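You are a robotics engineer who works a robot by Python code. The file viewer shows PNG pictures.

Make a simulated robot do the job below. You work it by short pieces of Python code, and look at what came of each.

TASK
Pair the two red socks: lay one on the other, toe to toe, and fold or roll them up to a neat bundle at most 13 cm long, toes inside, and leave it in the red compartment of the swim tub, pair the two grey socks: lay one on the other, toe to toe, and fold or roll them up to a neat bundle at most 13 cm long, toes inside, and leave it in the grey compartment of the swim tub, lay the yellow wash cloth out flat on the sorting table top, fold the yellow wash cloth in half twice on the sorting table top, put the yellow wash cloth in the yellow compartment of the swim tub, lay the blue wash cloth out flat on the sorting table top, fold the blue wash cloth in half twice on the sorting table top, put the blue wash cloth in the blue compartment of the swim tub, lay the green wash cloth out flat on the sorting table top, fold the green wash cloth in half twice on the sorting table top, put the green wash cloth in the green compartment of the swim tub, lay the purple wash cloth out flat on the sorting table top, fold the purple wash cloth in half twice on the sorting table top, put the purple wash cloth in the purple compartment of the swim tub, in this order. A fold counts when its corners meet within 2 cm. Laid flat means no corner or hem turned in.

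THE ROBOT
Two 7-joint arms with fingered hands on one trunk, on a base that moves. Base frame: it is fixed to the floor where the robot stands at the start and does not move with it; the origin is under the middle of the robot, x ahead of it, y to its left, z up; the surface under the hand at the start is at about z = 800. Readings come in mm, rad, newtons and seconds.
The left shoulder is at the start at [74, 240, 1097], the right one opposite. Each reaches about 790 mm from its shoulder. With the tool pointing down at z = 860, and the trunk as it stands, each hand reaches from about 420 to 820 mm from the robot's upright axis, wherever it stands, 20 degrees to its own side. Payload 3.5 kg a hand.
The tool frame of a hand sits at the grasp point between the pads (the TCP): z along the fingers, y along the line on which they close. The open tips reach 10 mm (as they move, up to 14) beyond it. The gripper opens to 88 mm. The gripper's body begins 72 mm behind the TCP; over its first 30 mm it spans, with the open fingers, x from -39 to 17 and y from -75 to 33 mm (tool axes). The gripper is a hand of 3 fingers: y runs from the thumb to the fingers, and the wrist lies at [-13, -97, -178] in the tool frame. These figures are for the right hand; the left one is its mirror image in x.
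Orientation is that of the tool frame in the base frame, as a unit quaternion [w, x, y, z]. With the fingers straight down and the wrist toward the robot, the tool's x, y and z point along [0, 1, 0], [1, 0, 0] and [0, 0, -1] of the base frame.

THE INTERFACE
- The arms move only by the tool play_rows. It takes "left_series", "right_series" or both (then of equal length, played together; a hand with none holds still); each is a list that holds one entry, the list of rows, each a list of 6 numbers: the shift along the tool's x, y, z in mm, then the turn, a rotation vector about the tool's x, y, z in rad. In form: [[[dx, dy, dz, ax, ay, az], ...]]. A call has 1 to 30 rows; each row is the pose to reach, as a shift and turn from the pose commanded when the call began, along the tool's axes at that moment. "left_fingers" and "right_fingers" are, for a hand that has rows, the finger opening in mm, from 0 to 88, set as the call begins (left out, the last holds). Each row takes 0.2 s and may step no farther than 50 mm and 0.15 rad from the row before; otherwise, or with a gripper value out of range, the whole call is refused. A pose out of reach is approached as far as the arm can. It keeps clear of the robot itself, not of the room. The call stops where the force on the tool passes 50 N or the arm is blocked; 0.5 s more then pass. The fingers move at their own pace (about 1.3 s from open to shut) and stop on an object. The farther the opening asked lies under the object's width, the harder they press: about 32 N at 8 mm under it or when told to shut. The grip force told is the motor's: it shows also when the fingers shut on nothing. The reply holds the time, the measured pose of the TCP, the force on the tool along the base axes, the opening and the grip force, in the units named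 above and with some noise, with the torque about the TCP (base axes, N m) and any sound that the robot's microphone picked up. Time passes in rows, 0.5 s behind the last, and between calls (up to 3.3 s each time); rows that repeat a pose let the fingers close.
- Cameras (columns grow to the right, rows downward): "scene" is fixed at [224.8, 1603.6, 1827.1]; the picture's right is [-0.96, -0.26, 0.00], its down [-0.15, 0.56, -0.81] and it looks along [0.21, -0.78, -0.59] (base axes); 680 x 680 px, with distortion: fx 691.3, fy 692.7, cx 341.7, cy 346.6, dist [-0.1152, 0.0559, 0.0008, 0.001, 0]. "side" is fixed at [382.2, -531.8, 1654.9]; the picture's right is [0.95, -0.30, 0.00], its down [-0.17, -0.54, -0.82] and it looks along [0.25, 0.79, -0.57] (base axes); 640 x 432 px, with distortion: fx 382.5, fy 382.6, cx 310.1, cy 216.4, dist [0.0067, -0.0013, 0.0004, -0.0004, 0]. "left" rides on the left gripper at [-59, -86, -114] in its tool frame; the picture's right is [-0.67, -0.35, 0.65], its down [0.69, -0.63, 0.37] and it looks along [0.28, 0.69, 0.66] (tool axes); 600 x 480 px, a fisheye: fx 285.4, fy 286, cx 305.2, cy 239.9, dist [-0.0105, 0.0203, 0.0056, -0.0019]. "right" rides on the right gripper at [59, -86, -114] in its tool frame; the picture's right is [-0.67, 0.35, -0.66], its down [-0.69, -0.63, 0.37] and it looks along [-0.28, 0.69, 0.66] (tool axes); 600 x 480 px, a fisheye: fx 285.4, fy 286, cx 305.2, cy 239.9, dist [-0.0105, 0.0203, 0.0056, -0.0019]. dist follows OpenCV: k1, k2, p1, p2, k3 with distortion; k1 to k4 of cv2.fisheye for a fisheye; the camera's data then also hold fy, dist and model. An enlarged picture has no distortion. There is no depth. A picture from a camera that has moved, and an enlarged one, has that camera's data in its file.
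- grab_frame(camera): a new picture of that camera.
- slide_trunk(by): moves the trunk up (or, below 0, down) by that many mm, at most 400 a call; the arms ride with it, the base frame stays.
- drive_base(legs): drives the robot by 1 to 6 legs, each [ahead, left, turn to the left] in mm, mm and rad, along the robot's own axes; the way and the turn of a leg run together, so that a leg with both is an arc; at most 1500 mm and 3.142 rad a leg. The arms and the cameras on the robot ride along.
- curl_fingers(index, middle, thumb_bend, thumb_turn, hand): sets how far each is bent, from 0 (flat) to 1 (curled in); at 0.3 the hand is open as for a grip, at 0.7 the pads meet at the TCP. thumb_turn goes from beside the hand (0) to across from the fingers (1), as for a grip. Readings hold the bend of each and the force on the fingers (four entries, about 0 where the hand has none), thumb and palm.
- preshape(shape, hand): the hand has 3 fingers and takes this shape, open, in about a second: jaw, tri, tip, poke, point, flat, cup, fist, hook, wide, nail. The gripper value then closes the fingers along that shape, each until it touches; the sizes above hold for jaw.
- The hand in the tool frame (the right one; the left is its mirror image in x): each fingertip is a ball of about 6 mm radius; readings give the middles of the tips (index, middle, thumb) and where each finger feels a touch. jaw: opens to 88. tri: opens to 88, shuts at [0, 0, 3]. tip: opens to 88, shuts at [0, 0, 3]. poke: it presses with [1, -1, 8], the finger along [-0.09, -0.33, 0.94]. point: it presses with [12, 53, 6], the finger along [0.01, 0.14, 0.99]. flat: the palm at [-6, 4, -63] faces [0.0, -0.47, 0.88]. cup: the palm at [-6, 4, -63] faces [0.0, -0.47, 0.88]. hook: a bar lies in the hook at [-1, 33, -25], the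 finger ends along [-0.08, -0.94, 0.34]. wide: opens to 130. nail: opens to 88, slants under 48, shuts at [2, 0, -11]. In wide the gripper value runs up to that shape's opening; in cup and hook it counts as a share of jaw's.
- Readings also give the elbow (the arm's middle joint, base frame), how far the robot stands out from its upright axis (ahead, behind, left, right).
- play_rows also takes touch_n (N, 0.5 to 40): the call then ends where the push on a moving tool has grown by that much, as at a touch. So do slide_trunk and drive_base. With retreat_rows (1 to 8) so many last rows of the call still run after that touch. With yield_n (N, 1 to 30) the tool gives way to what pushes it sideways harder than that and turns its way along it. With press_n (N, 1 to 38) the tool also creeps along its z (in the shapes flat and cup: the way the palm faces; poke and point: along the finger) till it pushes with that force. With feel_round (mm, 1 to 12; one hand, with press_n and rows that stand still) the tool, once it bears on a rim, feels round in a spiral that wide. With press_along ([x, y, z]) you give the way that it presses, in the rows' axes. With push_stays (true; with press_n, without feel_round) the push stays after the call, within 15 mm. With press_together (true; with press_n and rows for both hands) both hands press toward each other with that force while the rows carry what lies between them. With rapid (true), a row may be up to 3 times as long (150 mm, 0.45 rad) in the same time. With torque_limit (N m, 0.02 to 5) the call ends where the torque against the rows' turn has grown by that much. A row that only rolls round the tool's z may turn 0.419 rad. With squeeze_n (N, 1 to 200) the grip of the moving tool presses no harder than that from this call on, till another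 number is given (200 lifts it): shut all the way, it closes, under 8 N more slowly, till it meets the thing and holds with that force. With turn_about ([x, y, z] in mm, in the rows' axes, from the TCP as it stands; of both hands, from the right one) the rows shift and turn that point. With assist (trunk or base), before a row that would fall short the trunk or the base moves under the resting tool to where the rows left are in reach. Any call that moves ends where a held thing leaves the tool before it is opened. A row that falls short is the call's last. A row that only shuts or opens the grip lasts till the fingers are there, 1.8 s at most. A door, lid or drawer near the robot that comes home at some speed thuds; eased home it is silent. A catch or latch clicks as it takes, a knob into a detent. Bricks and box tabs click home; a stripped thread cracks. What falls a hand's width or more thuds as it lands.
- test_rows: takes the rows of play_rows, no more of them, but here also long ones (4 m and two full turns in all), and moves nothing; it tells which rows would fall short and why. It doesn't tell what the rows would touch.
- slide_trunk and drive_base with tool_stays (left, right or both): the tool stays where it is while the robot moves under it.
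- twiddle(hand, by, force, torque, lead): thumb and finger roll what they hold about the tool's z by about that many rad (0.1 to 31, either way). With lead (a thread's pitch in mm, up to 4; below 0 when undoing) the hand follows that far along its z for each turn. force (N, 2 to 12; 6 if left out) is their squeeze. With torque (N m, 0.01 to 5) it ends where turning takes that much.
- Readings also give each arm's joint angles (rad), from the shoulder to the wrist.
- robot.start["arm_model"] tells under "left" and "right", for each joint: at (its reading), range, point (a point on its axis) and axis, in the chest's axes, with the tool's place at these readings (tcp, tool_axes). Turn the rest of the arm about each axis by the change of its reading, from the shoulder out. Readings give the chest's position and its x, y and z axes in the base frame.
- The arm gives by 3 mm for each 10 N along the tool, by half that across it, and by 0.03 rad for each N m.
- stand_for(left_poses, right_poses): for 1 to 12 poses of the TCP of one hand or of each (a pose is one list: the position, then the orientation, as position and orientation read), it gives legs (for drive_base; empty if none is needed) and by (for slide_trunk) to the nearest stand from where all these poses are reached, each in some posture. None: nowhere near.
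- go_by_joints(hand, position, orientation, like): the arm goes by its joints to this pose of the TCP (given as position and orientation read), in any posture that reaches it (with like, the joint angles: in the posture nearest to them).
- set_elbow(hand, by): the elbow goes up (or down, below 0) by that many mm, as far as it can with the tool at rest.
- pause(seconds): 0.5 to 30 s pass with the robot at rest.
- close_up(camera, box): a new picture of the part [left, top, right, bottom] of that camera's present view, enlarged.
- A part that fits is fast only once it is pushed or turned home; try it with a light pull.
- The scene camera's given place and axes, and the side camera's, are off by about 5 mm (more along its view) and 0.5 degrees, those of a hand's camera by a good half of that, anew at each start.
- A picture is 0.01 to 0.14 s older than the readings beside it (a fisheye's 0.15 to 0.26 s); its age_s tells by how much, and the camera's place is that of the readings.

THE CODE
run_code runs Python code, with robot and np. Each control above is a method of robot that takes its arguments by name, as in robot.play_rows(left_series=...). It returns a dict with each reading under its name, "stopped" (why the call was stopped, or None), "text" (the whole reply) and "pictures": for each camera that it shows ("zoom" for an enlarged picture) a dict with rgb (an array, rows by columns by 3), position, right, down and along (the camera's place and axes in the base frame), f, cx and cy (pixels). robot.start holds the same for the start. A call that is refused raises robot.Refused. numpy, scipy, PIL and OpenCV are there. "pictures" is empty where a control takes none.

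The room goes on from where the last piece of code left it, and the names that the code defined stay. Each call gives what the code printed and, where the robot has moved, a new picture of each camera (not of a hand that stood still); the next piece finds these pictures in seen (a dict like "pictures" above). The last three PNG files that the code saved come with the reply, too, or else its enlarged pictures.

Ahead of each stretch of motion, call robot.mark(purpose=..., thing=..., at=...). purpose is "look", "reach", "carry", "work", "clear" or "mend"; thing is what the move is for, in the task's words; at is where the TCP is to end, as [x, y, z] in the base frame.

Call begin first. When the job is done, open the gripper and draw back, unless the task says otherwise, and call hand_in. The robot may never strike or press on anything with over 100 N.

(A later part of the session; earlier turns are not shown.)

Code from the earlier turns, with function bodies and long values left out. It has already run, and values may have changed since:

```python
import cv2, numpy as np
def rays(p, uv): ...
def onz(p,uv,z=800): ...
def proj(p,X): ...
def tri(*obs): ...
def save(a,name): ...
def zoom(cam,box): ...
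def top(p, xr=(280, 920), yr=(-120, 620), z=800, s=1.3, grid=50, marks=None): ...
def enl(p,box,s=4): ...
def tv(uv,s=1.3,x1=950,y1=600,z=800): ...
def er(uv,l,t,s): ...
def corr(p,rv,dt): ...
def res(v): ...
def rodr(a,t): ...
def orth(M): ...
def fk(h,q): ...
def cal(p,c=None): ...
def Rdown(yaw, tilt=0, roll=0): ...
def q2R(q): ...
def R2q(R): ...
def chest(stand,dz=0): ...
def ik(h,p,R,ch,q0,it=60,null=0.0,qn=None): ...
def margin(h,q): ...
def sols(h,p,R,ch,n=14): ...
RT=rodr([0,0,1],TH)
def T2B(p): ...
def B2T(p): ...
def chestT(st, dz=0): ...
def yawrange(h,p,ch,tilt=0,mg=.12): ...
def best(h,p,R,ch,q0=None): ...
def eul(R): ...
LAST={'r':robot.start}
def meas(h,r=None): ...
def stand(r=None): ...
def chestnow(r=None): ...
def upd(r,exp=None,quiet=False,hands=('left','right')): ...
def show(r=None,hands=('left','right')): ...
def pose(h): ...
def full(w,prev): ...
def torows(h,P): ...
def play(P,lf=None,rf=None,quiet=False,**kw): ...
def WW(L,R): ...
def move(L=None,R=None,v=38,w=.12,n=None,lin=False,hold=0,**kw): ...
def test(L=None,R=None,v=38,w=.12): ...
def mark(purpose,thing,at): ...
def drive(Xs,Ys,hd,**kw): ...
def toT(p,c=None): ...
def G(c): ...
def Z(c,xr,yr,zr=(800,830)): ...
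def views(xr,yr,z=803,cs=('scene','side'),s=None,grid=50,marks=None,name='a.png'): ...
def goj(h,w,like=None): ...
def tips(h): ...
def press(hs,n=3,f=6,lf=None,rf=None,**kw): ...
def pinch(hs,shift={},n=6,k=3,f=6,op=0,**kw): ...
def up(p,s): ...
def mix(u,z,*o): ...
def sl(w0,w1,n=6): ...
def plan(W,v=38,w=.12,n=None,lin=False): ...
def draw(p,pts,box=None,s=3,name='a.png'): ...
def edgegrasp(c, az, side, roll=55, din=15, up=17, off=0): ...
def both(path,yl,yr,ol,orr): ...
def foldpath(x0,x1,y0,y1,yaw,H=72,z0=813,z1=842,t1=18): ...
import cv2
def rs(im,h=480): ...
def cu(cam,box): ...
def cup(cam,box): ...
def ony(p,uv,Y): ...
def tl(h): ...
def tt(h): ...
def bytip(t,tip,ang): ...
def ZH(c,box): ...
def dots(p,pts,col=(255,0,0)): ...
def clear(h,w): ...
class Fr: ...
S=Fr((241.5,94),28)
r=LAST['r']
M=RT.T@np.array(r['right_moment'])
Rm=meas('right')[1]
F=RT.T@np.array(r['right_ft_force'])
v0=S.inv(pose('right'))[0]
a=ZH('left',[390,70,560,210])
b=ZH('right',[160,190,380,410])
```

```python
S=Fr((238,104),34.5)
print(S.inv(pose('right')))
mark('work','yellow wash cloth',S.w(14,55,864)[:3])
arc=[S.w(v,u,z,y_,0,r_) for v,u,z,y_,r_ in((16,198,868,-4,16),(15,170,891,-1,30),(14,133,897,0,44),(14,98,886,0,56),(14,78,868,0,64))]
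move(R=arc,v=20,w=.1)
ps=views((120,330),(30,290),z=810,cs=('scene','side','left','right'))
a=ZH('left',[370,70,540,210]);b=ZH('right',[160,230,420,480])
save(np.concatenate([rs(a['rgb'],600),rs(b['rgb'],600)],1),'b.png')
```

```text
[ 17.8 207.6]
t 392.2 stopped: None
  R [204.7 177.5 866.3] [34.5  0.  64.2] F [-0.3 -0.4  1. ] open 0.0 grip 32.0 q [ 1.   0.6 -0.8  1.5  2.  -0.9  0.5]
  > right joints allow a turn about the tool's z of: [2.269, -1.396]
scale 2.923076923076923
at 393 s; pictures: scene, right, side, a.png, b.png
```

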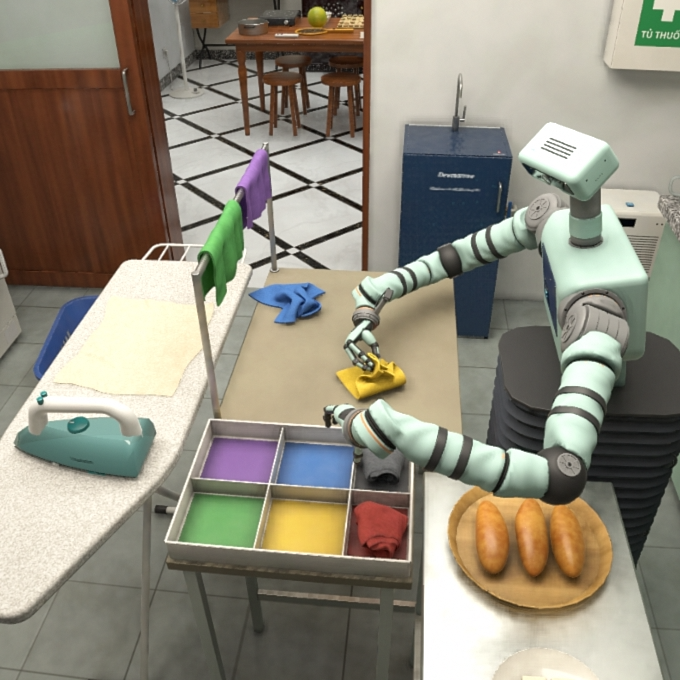

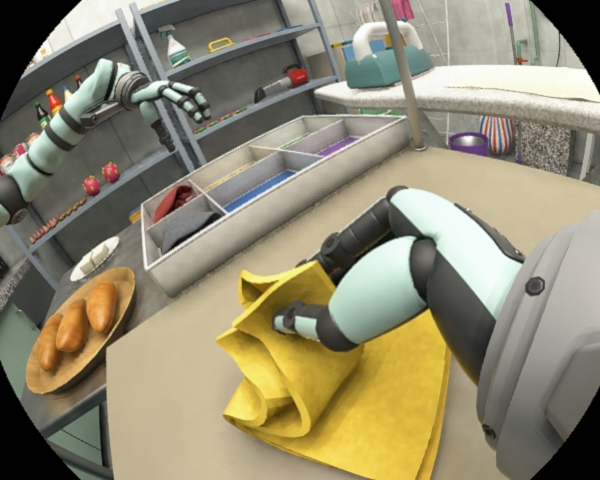

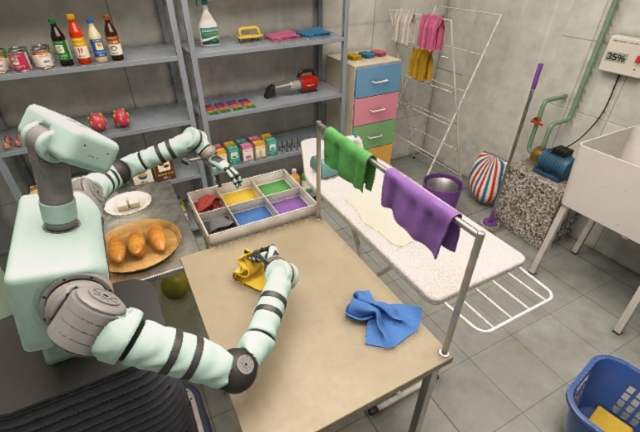

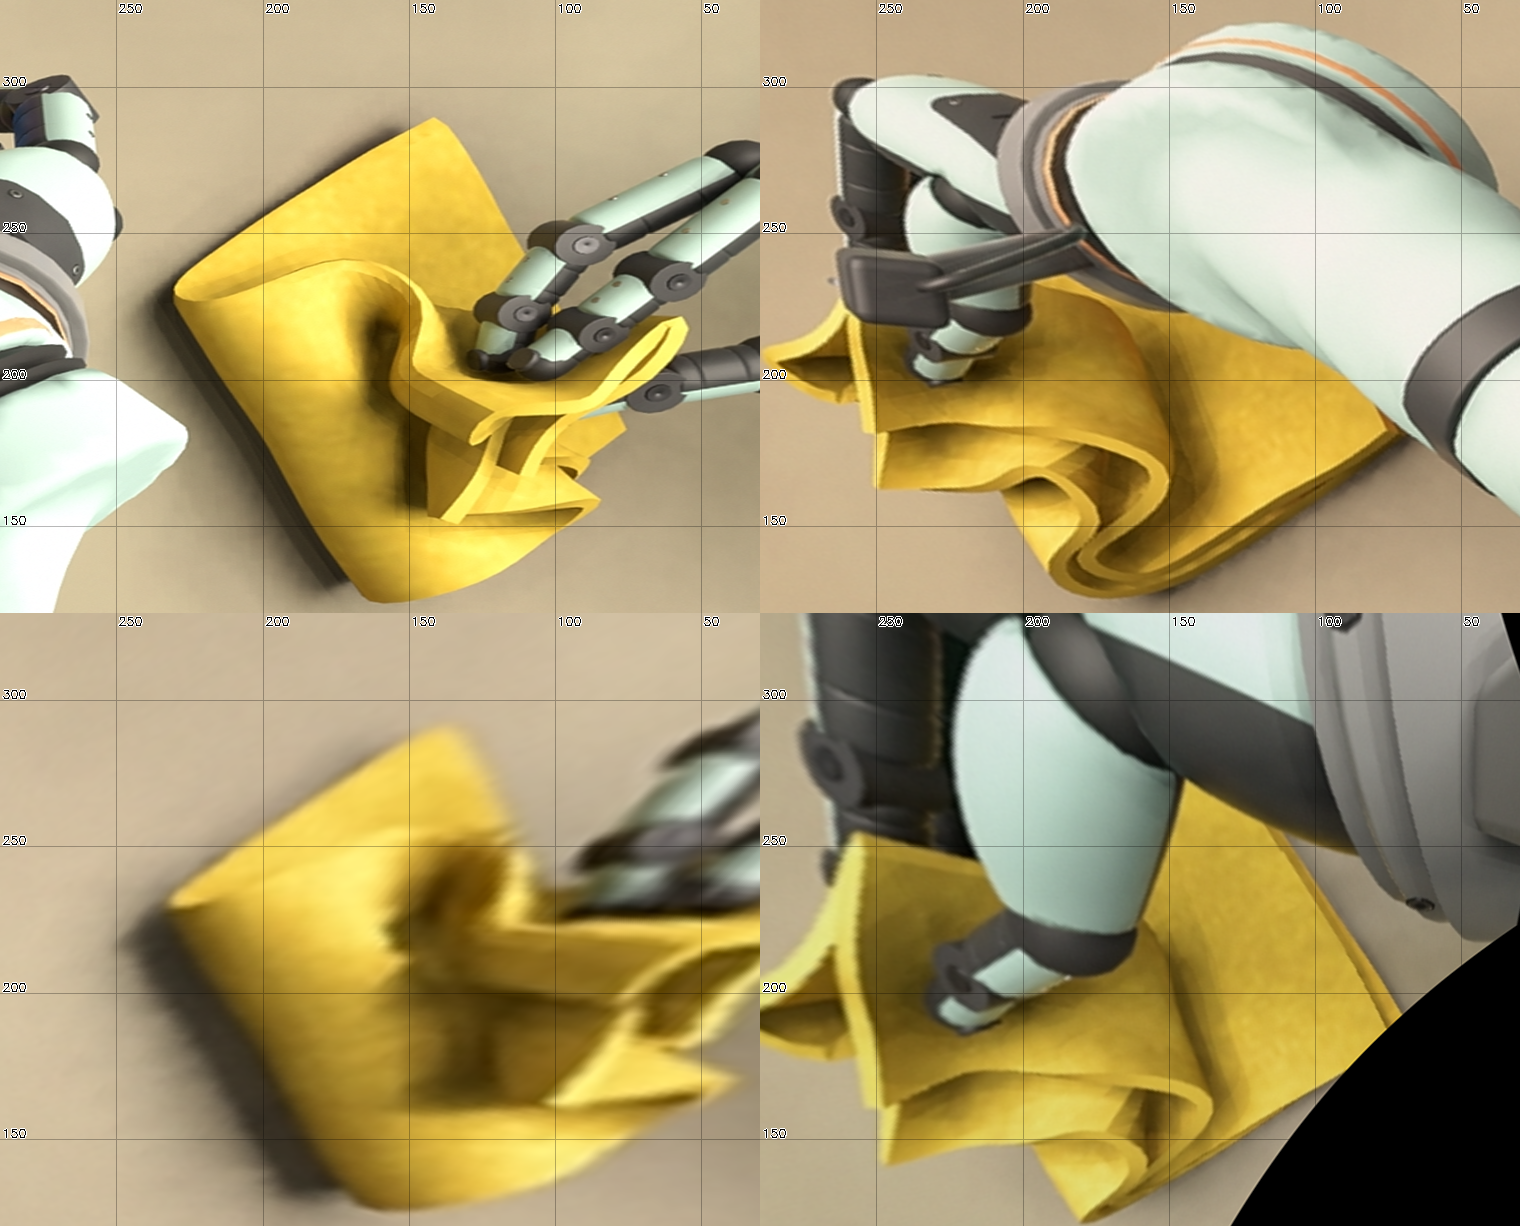

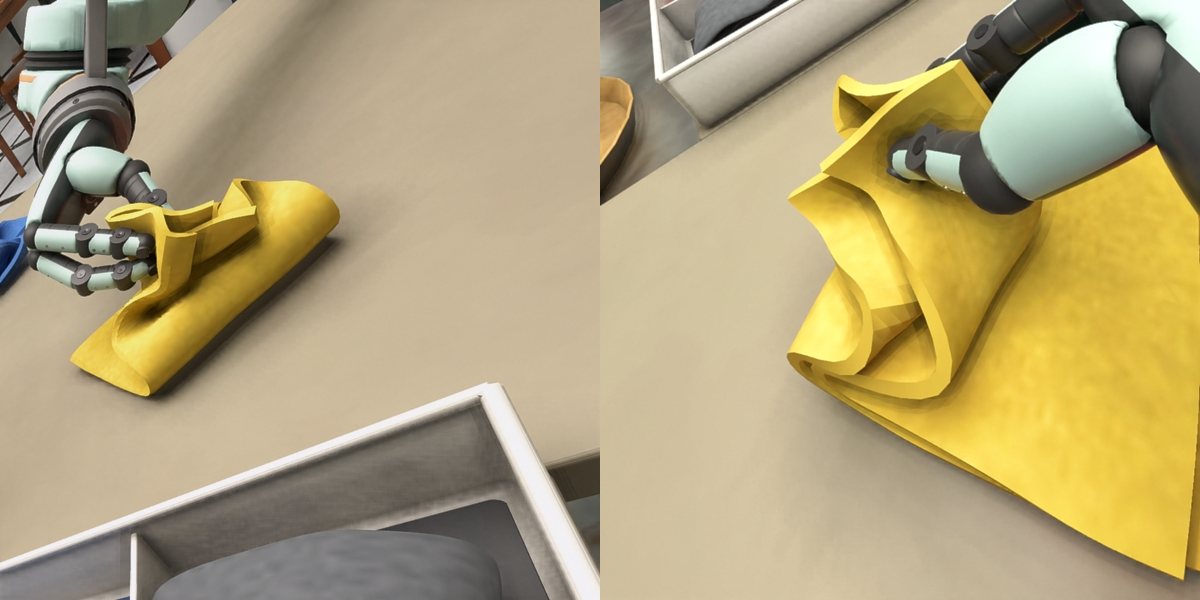

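```python
def topS(S,vr=(-90,100),ur=(-40,200),z=812,cs=('scene','side'),s=3,name='a.png',grid=20):
    # top views in the strip frame: up=+v, left=+u
    V=np.arange(vr[1],vr[0],-1/s);U=np.arange(ur[1],ur[0],-1/s);UU,VV=np.meshgrid(U,V)
    XY=S.o+VV[...,None]*S.v+UU[...,None]*S.u;P=np.concatenate([XY,np.full(UU.shape+(1,),z)],2).reshape(-1,3)
    xr=(XY[...,0].min(),XY[...,0].max());yr=(XY[...,1].min(),XY[...,1].max());ims=[];ps={}
    for c in cs:
        if c in('scene','side'): p=Z(c,xr,yr)
        else:
            p=G(c);uv=proj(p,P[::97]);l,t=np.maximum(uv.min(0),0);r_,b_=np.minimum(uv.max(0),[600,480])
            if r_-l>20 and b_-t>20 and max(r_-l,b_-t)<260: p=ZH(c,[int(l),int(t),int(r_),int(b_)])
        ps[c]=p;uv=proj(p,P).reshape(UU.shape+(2,)).astype(np.float32)
        im=cv2.remap(np.ascontiguousarray(p['rgb']),uv[...,0],uv[...,1],cv2.INTER_CUBIC);o=im.copy()
        for g in range(int(np.ceil(vr[0]/grid))*grid,vr[1],grid):
            y=int((vr[1]-g)*s);cv2.line(o,(0,y),(im.shape[1],y),(0,0,0),1);cv2.putText(im,str(g),(2,y-2),0,.4,(0,0,120),1);cv2.putText(o,str(g),(2,y-2),0,.4,(0,0,120),1)
        for g in range(int(np.ceil(ur[0]/grid))*grid,ur[1],grid):
            x=int((ur[1]-g)*s);cv2.line(o,(x,0),(x,im.shape[0]),(0,0,0),1);cv2.putText(im,str(g),(x+2,12),0,.4,(0,0,120),1);cv2.putText(o,str(g),(x+2,12),0,.4,(0,0,120),1)
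        ims.append(cv2.addWeighted(im,.72,o,.28,0))
    while len(ims)>2 and len(ims)%2: ims.append(ims[0]*0)
    im=np.concatenate(ims,1) if len(ims)<=2 else np.concatenate([np.concatenate(ims[i:i+2],1) for i in range(0,len(ims),2)],0)
    save(im,name);return ps
move(R=[S.w(28,100,884,8,0,56)],v=12,w=.08)
ps=topS(S,cs=('scene','side','left','right'))
```

```text
t 393.8 stopped: None
  R [206.2 202.6 883.5] [42.5  0.5 56. ] F [-0.2  0.4 -0.2] open 0.0 grip 31.8 q [ 1.1  0.5 -0.8  1.4  2.  -1.   0.6]
  > right joints allow a turn about the tool's z of: [2.269, -1.222]
at 394 s; pictures: scene, right, side, a.png
```

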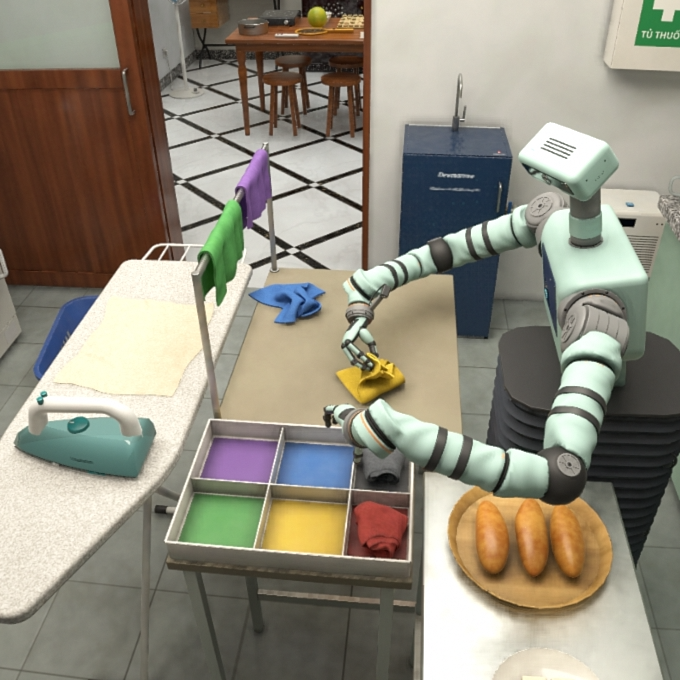

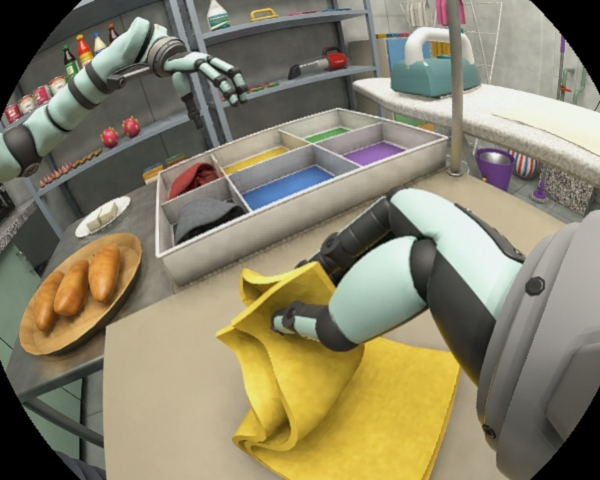

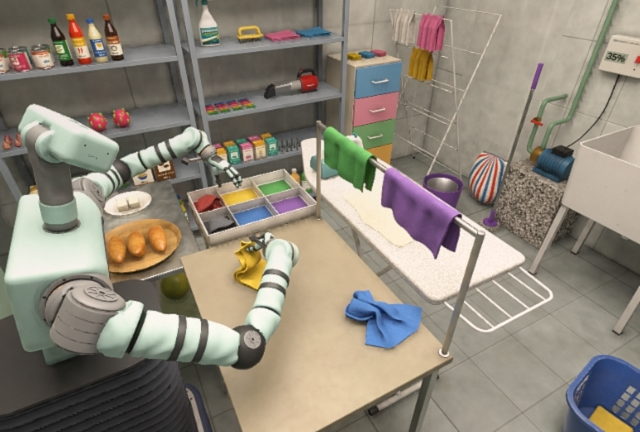

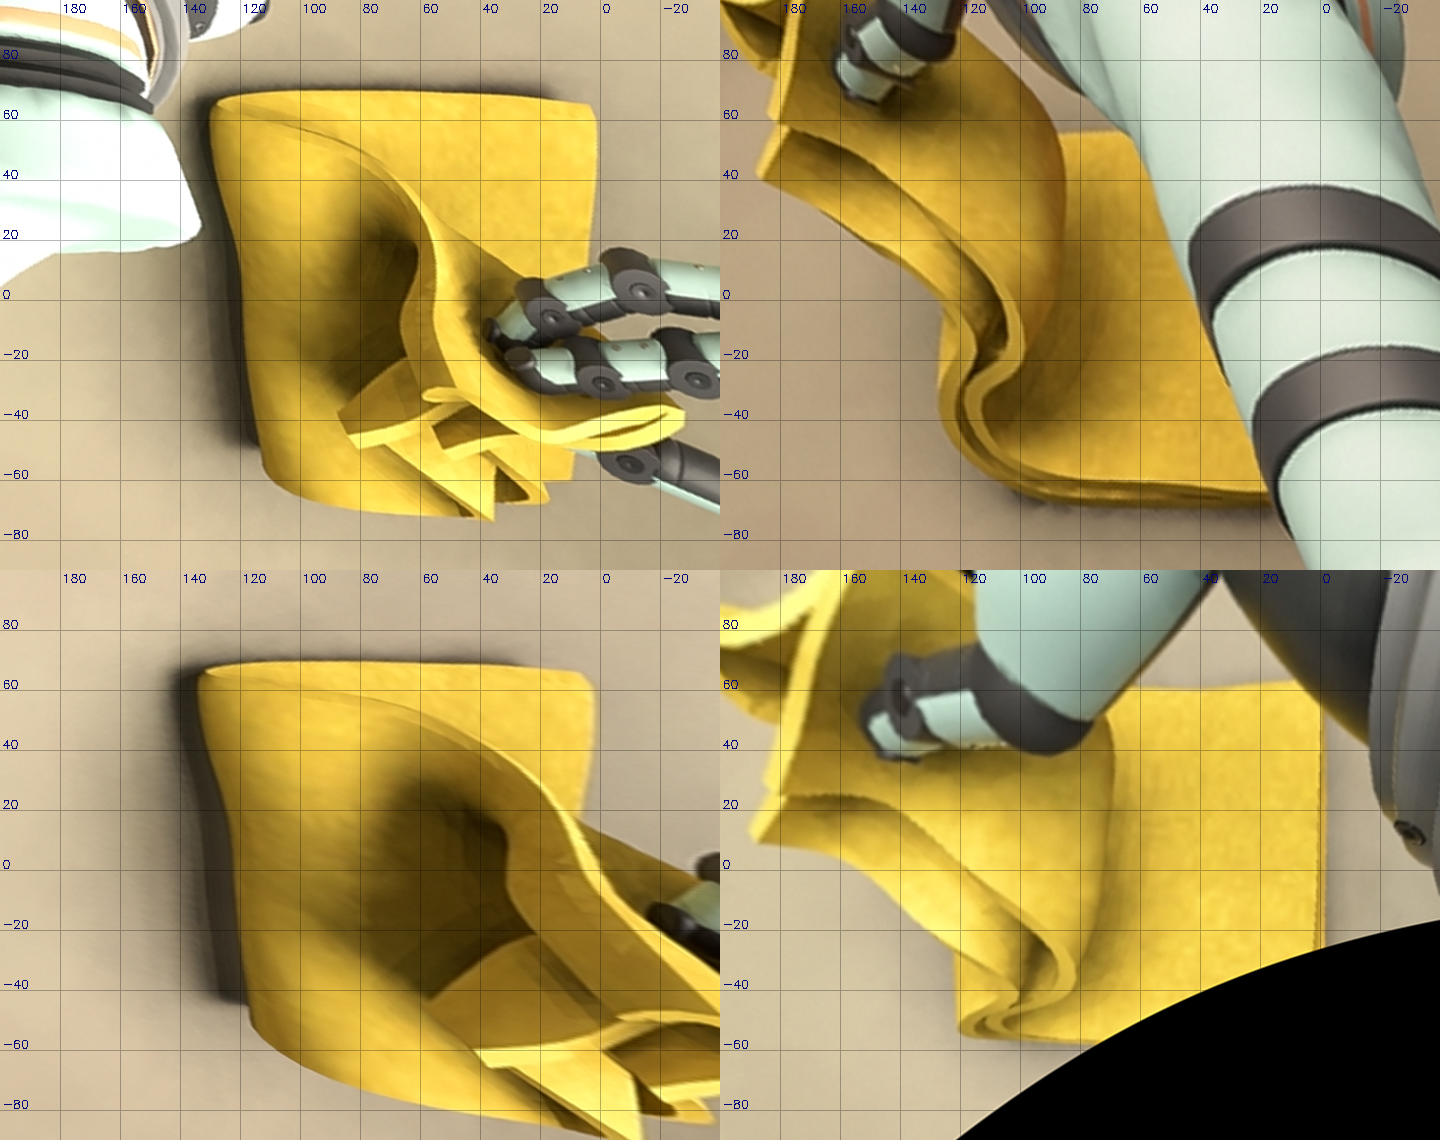

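```python
move(R=[S.w(26,90,872,7,0,68),S.w(24,76,862,7,0,80)],v=10,w=.08)
ps=topS(S,cs=('scene','side','left','right'))
a=ZH('left',[370,70,540,210]);b=ZH('right',[160,230,420,480])
save(np.concatenate([rs(a['rgb'],600),rs(b['rgb'],600)],1),'b.png');print(B2T(LAST['r']['right_elbow']))
```

```text
t 396.3 stopped: None
  R [212.1 180.7 864. ] [41.5  0.1 79.7] F [1.4 0.3 0.1] open 0.0 grip 31.7 q [ 0.9  0.4 -0.6  1.2  2.4 -1.2  0.3]
  > right joints allow a turn about the tool's z of: [1.92, -0.698]
[  15.6 -176.4  903.7]
at 396 s; pictures: scene, right, side, a.png, b.png
```

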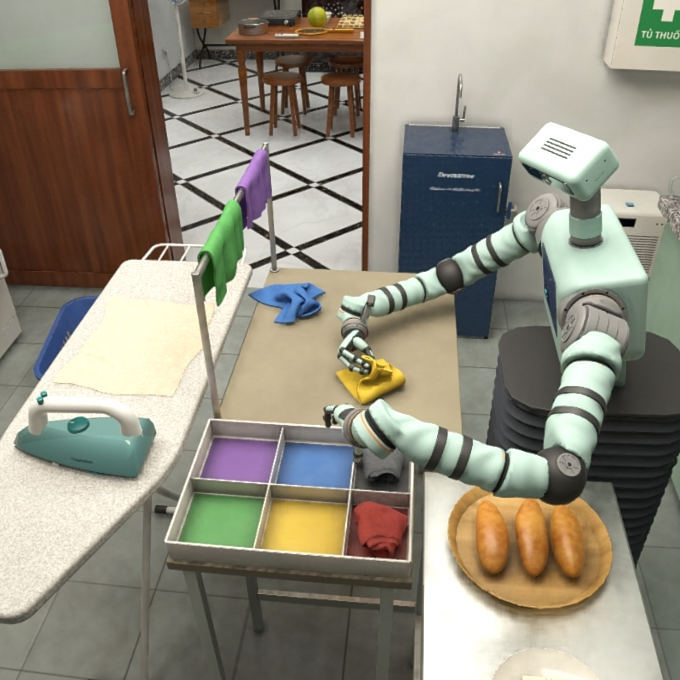

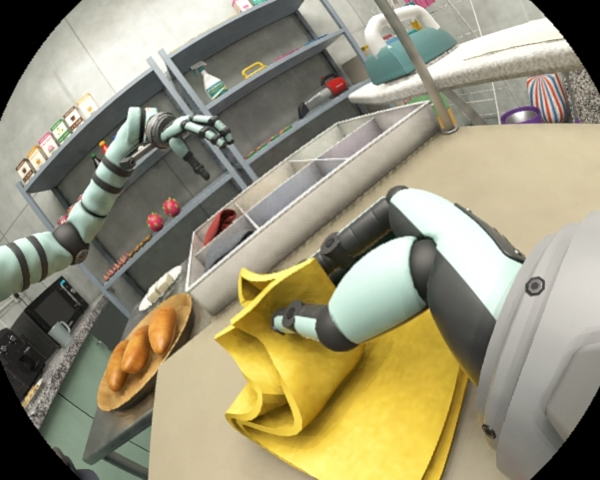

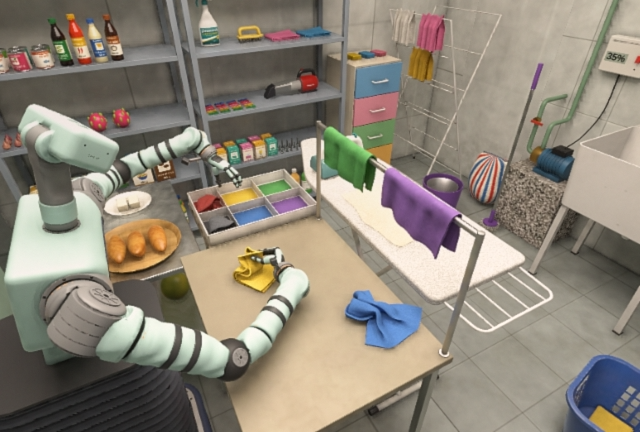

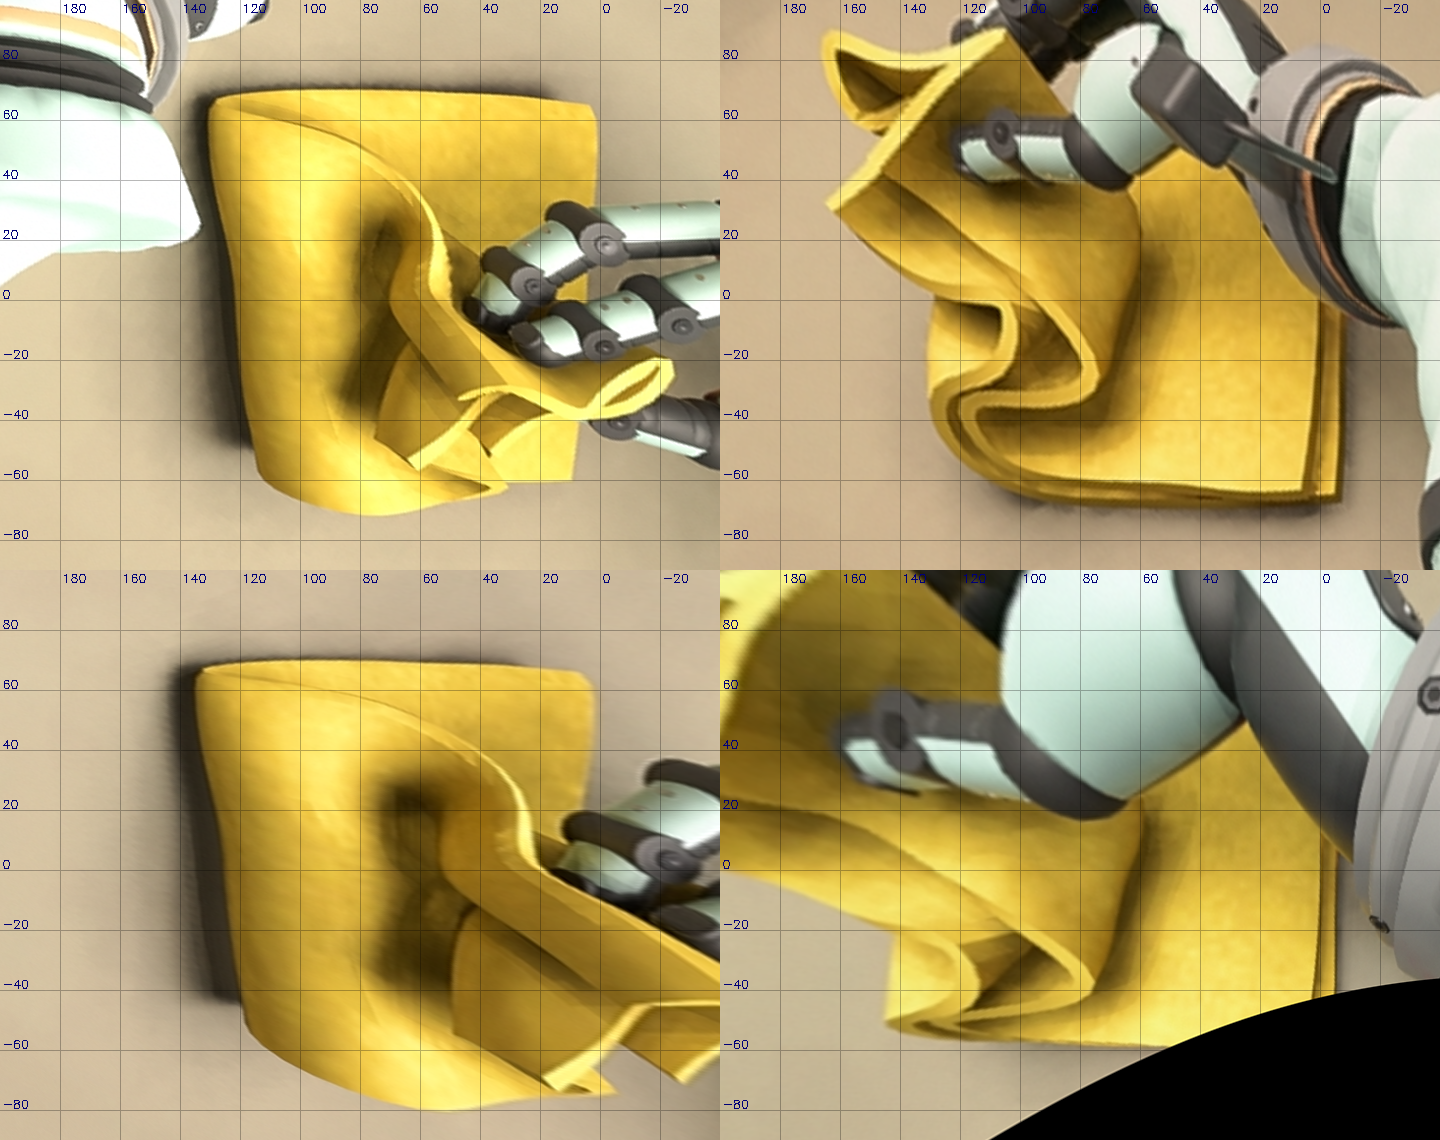

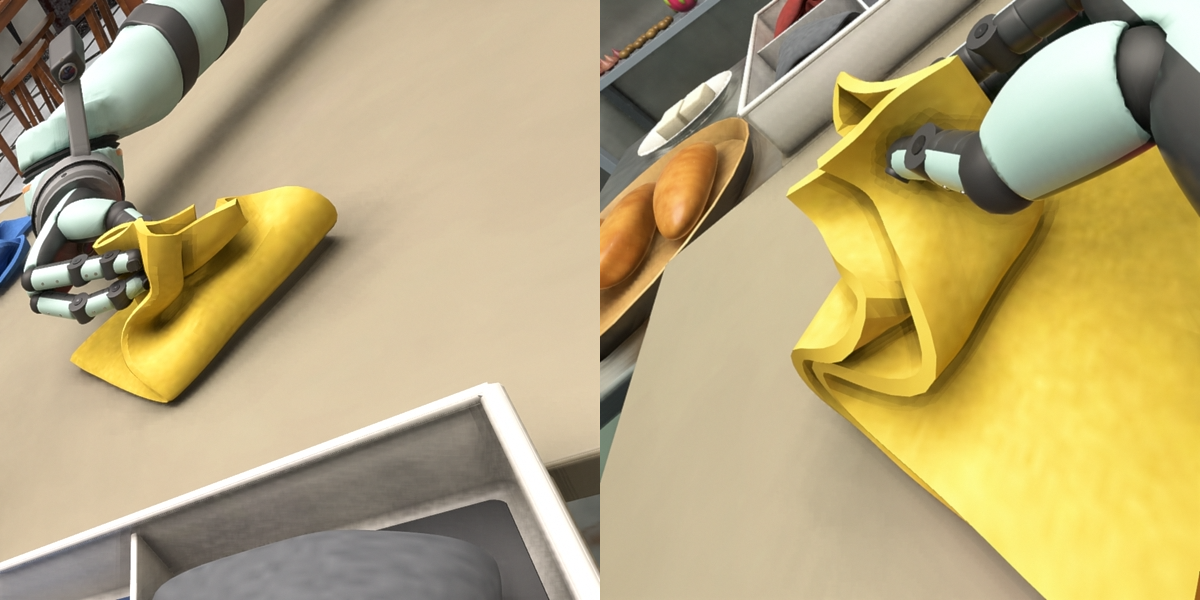

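```python
move(R=[S.w(23,57,861,6,0,82)],v=8,w=.08)
ps=topS(S,cs=('scene','side'))
a=ZH('left',[370,70,540,210]);b=ZH('right',[160,230,420,480])
save(np.concatenate([rs(a['rgb'],600),rs(b['rgb'],600)],1),'b.png');print(B2T(LAST['r']['right_elbow']))
```

```text
t 397.7 stopped: None
  R [226.6 162.9 861.6] [40.5  0.1 81.7] F [-0.5  0.9 -0.4] open 0.0 grip 31.6 q [ 0.9  0.4 -0.6  1.1  2.5 -1.2  0.3]
  > right joints allow a turn about the tool's z of: [1.92, -0.698]
[  14.6 -178.7  904.6]
at 398 s; pictures: scene, right, side, a.png, b.png
```

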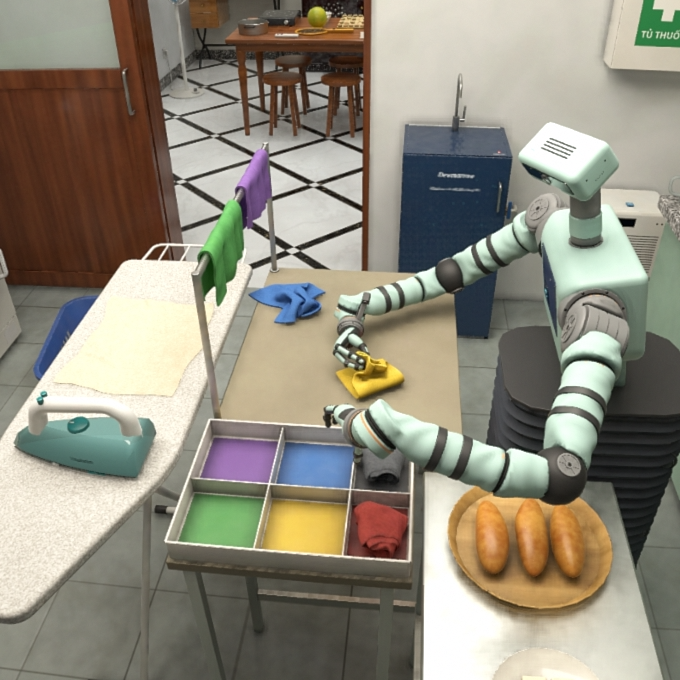

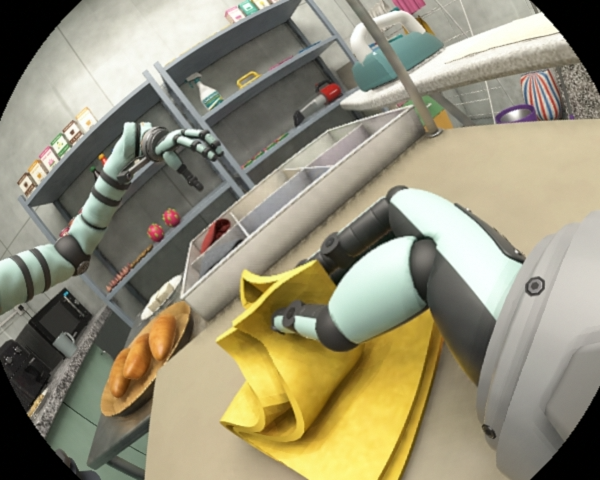

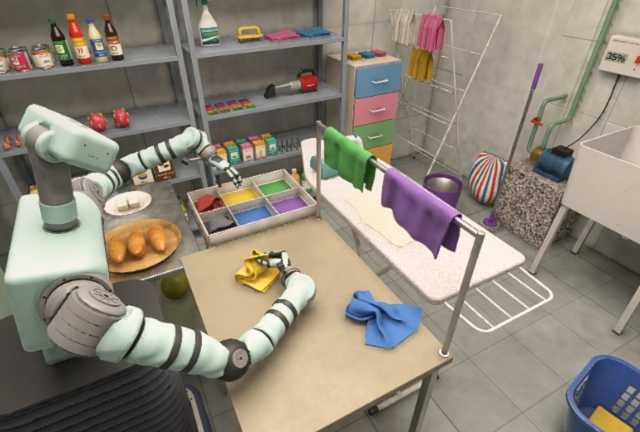

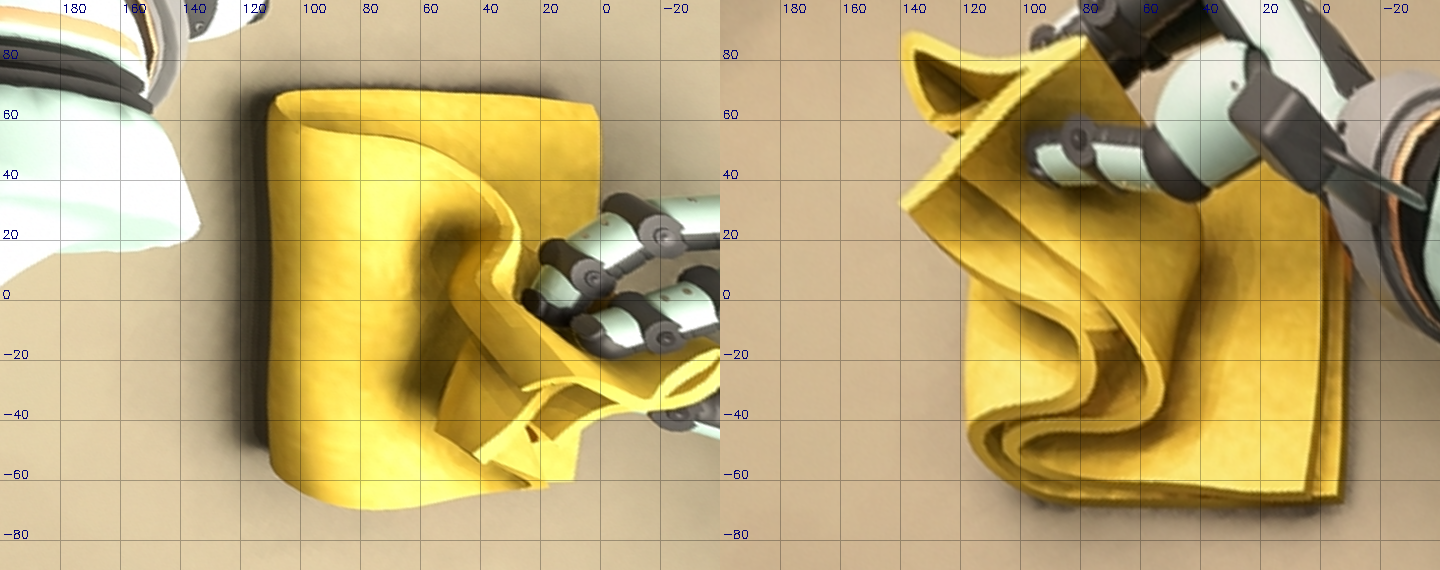

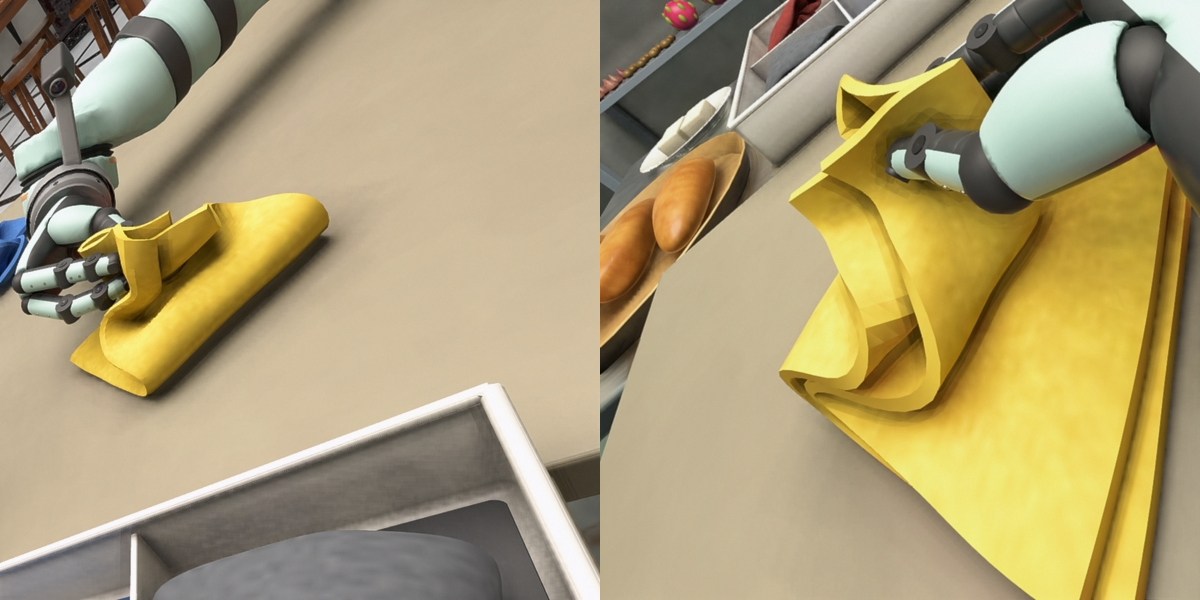

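```python
move(R=[S.w(26,86,868,7,0,79)],v=9,w=.08)
ps=topS(S,cs=('scene','side'))
```

```text
t 399.3 stopped: None
  R [210.5 189.2 867.6] [41.4  0.2 79.3] F [0.5 0.4 0.4] open 0.0 grip 31.9 q [ 0.9  0.4 -0.7  1.2  2.4 -1.1  0.3]
  > right joints allow a turn about the tool's z of: [1.92, -0.873]
at 399 s; pictures: scene, right, side, a.png
```

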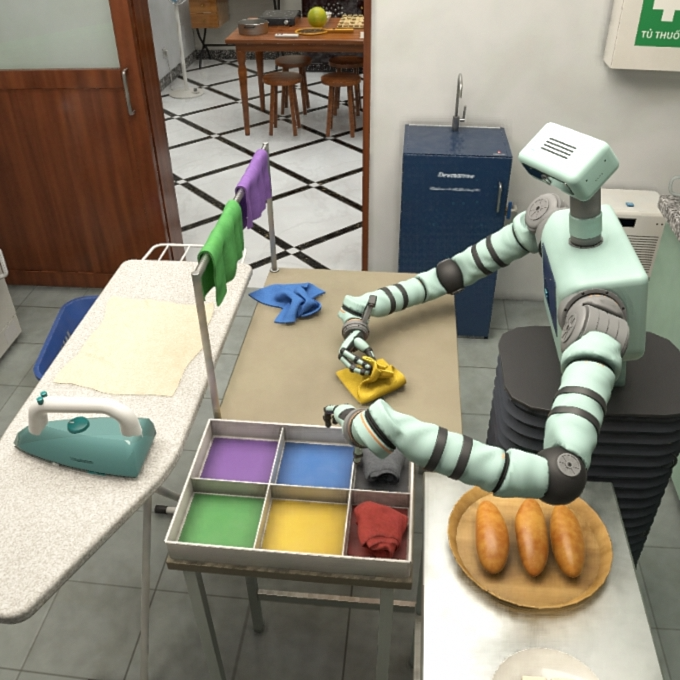

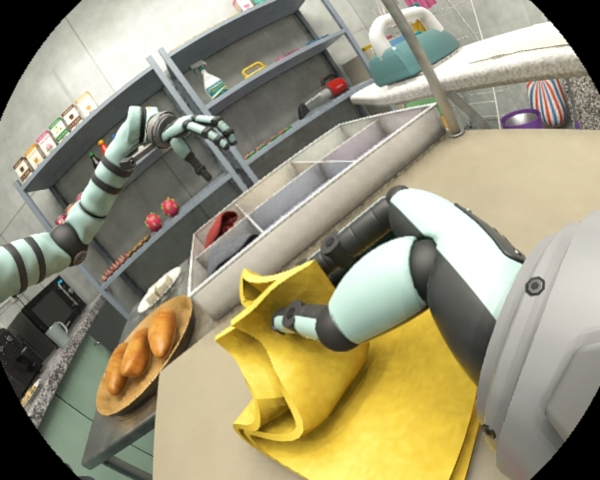

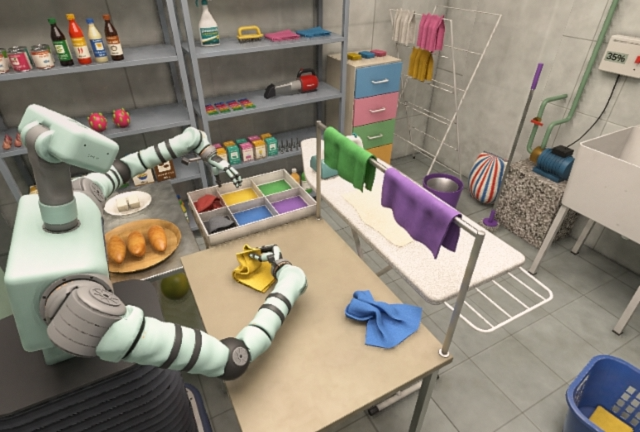

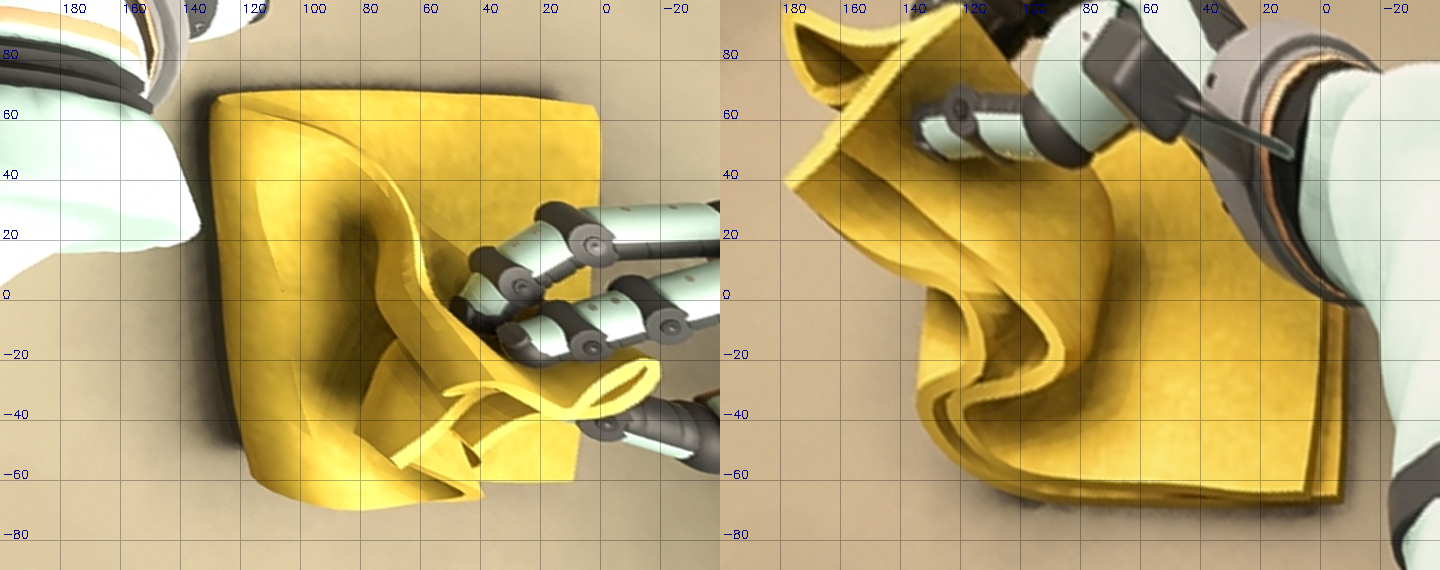

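```python
move(R=[S.w(23,75,862,6,0,82)],v=8,quiet=True)
mark('clear','yellow wash cloth',S.w(10,-70,905)[:3])
P={'right':np.array([S.w(v,u,z,y_,0,r_) for v,u,z,y_,r_ in((22,72,861,6,82),(21,67,860,5,82),(19,58,859,4,82),(17,44,859,2,81),(15,26,861,0,79),(12,4,866,-3,75),(8,-22,876,-7,69),(3,-48,890,-12,62),(-2,-68,902,-17,55),(-5,-78,908,-20,51))])}
play(P,rf=70)
ps=topS(S,cs=('scene','side','left','right'))
```

```text
t 402.7 stopped: None
  R [278.4  37.  908.2] [14.2 -0.  51. ] F [ 0.1  0.5 -0.9] open 69.8 grip 0.1 q [ 1.   1.  -0.8  1.7  1.8 -0.8  0.9]
  > right joints allow a turn about the tool's z of: [2.094, -1.745]
at 403 s; pictures: scene, right, side, a.png
```

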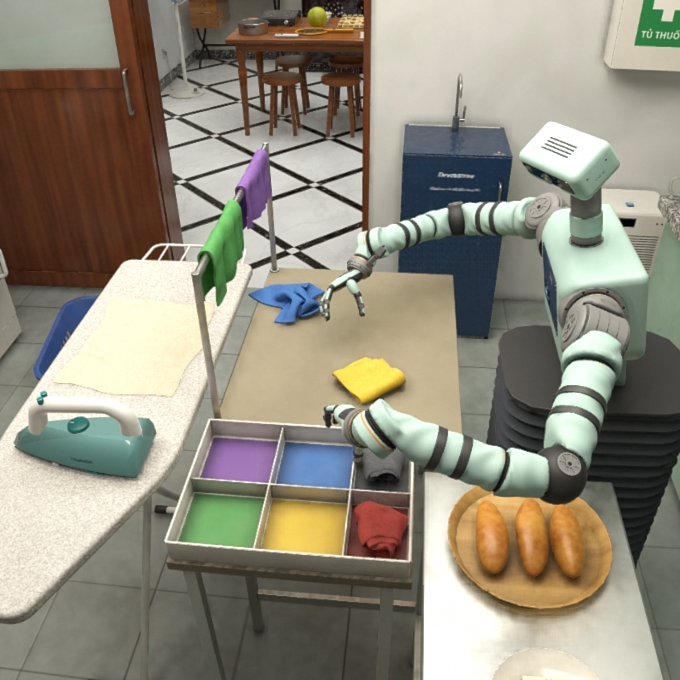

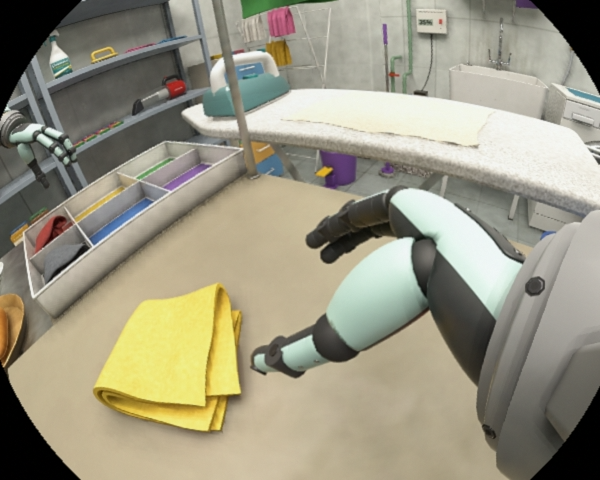

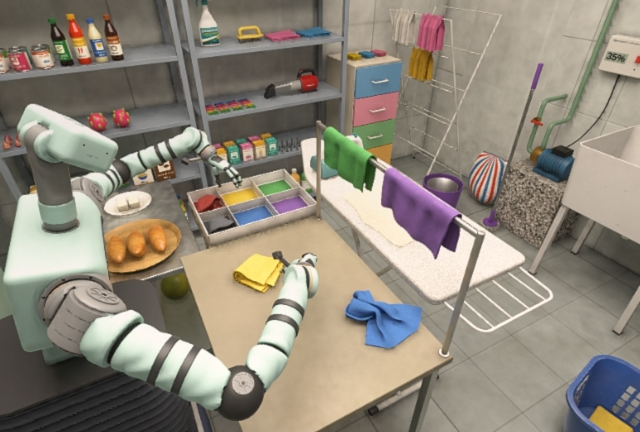

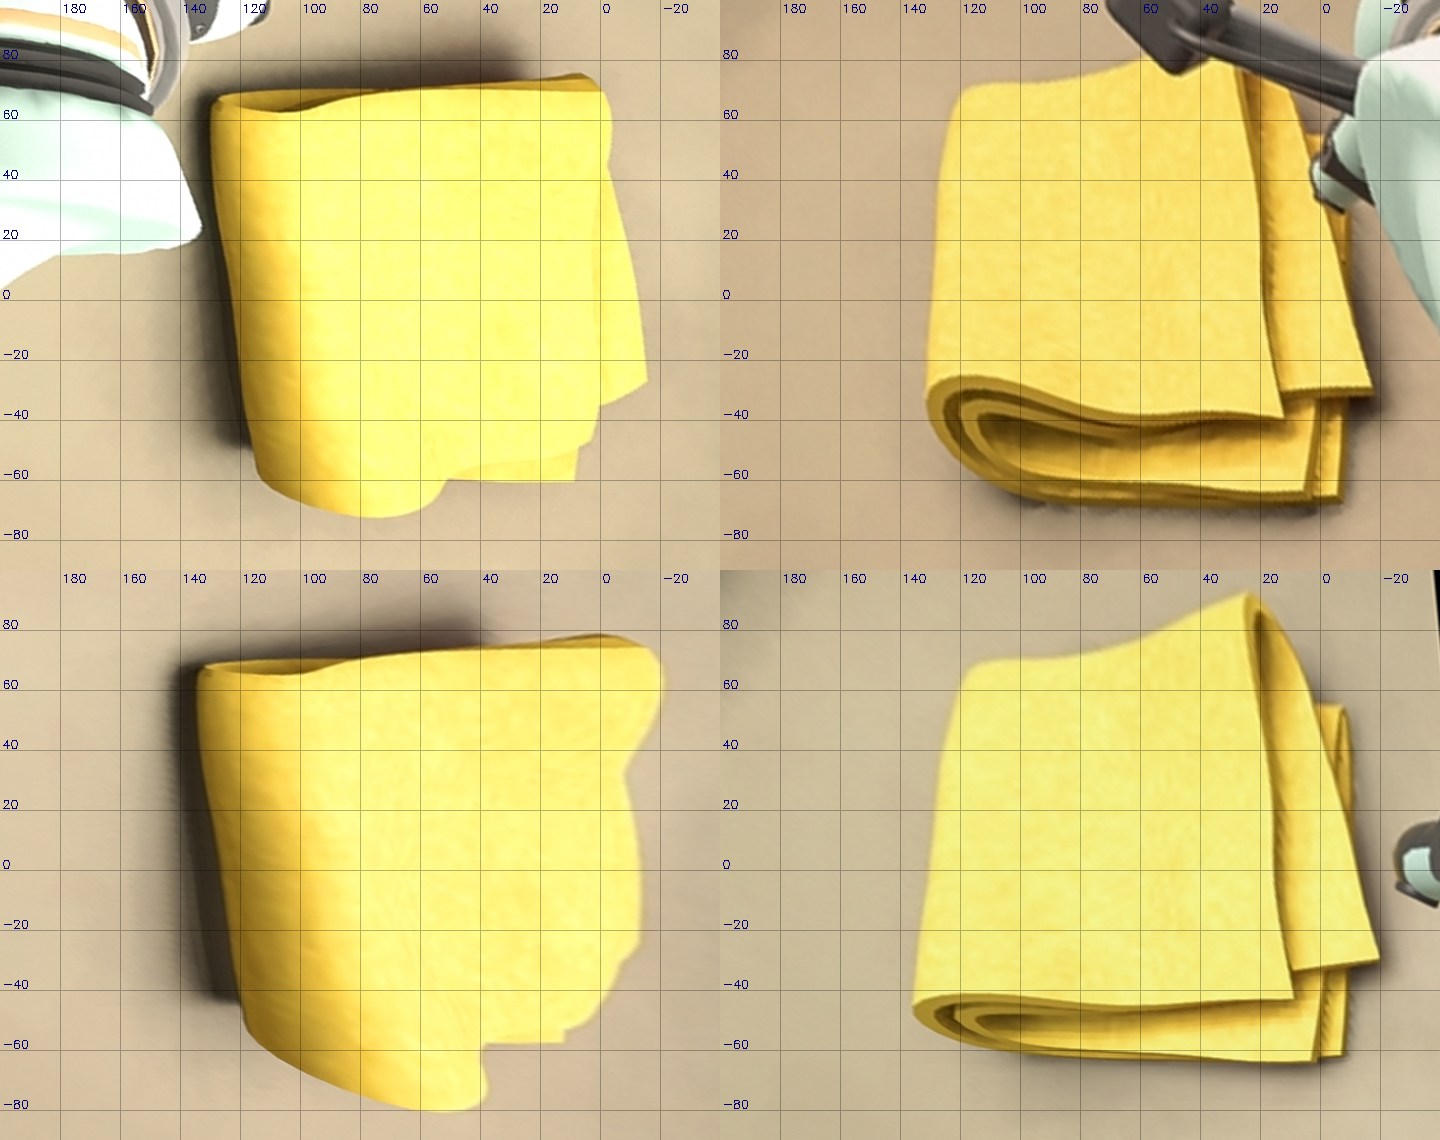

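```python
a=ZH('right',[80,265,270,455]);b=Z('side',(120,310),(50,250),(800,845));c=Z('scene',(120,310),(50,250),(800,845))
save(rs(a['rgb'],900),'a.png');save(rs(b['rgb'],870),'b.png');save(c['rgb'],'c.png');print(a['rgb'].shape)
```

```text
(600, 600, 3)
at 403 s; pictures: a.png, b.png, c.png
```

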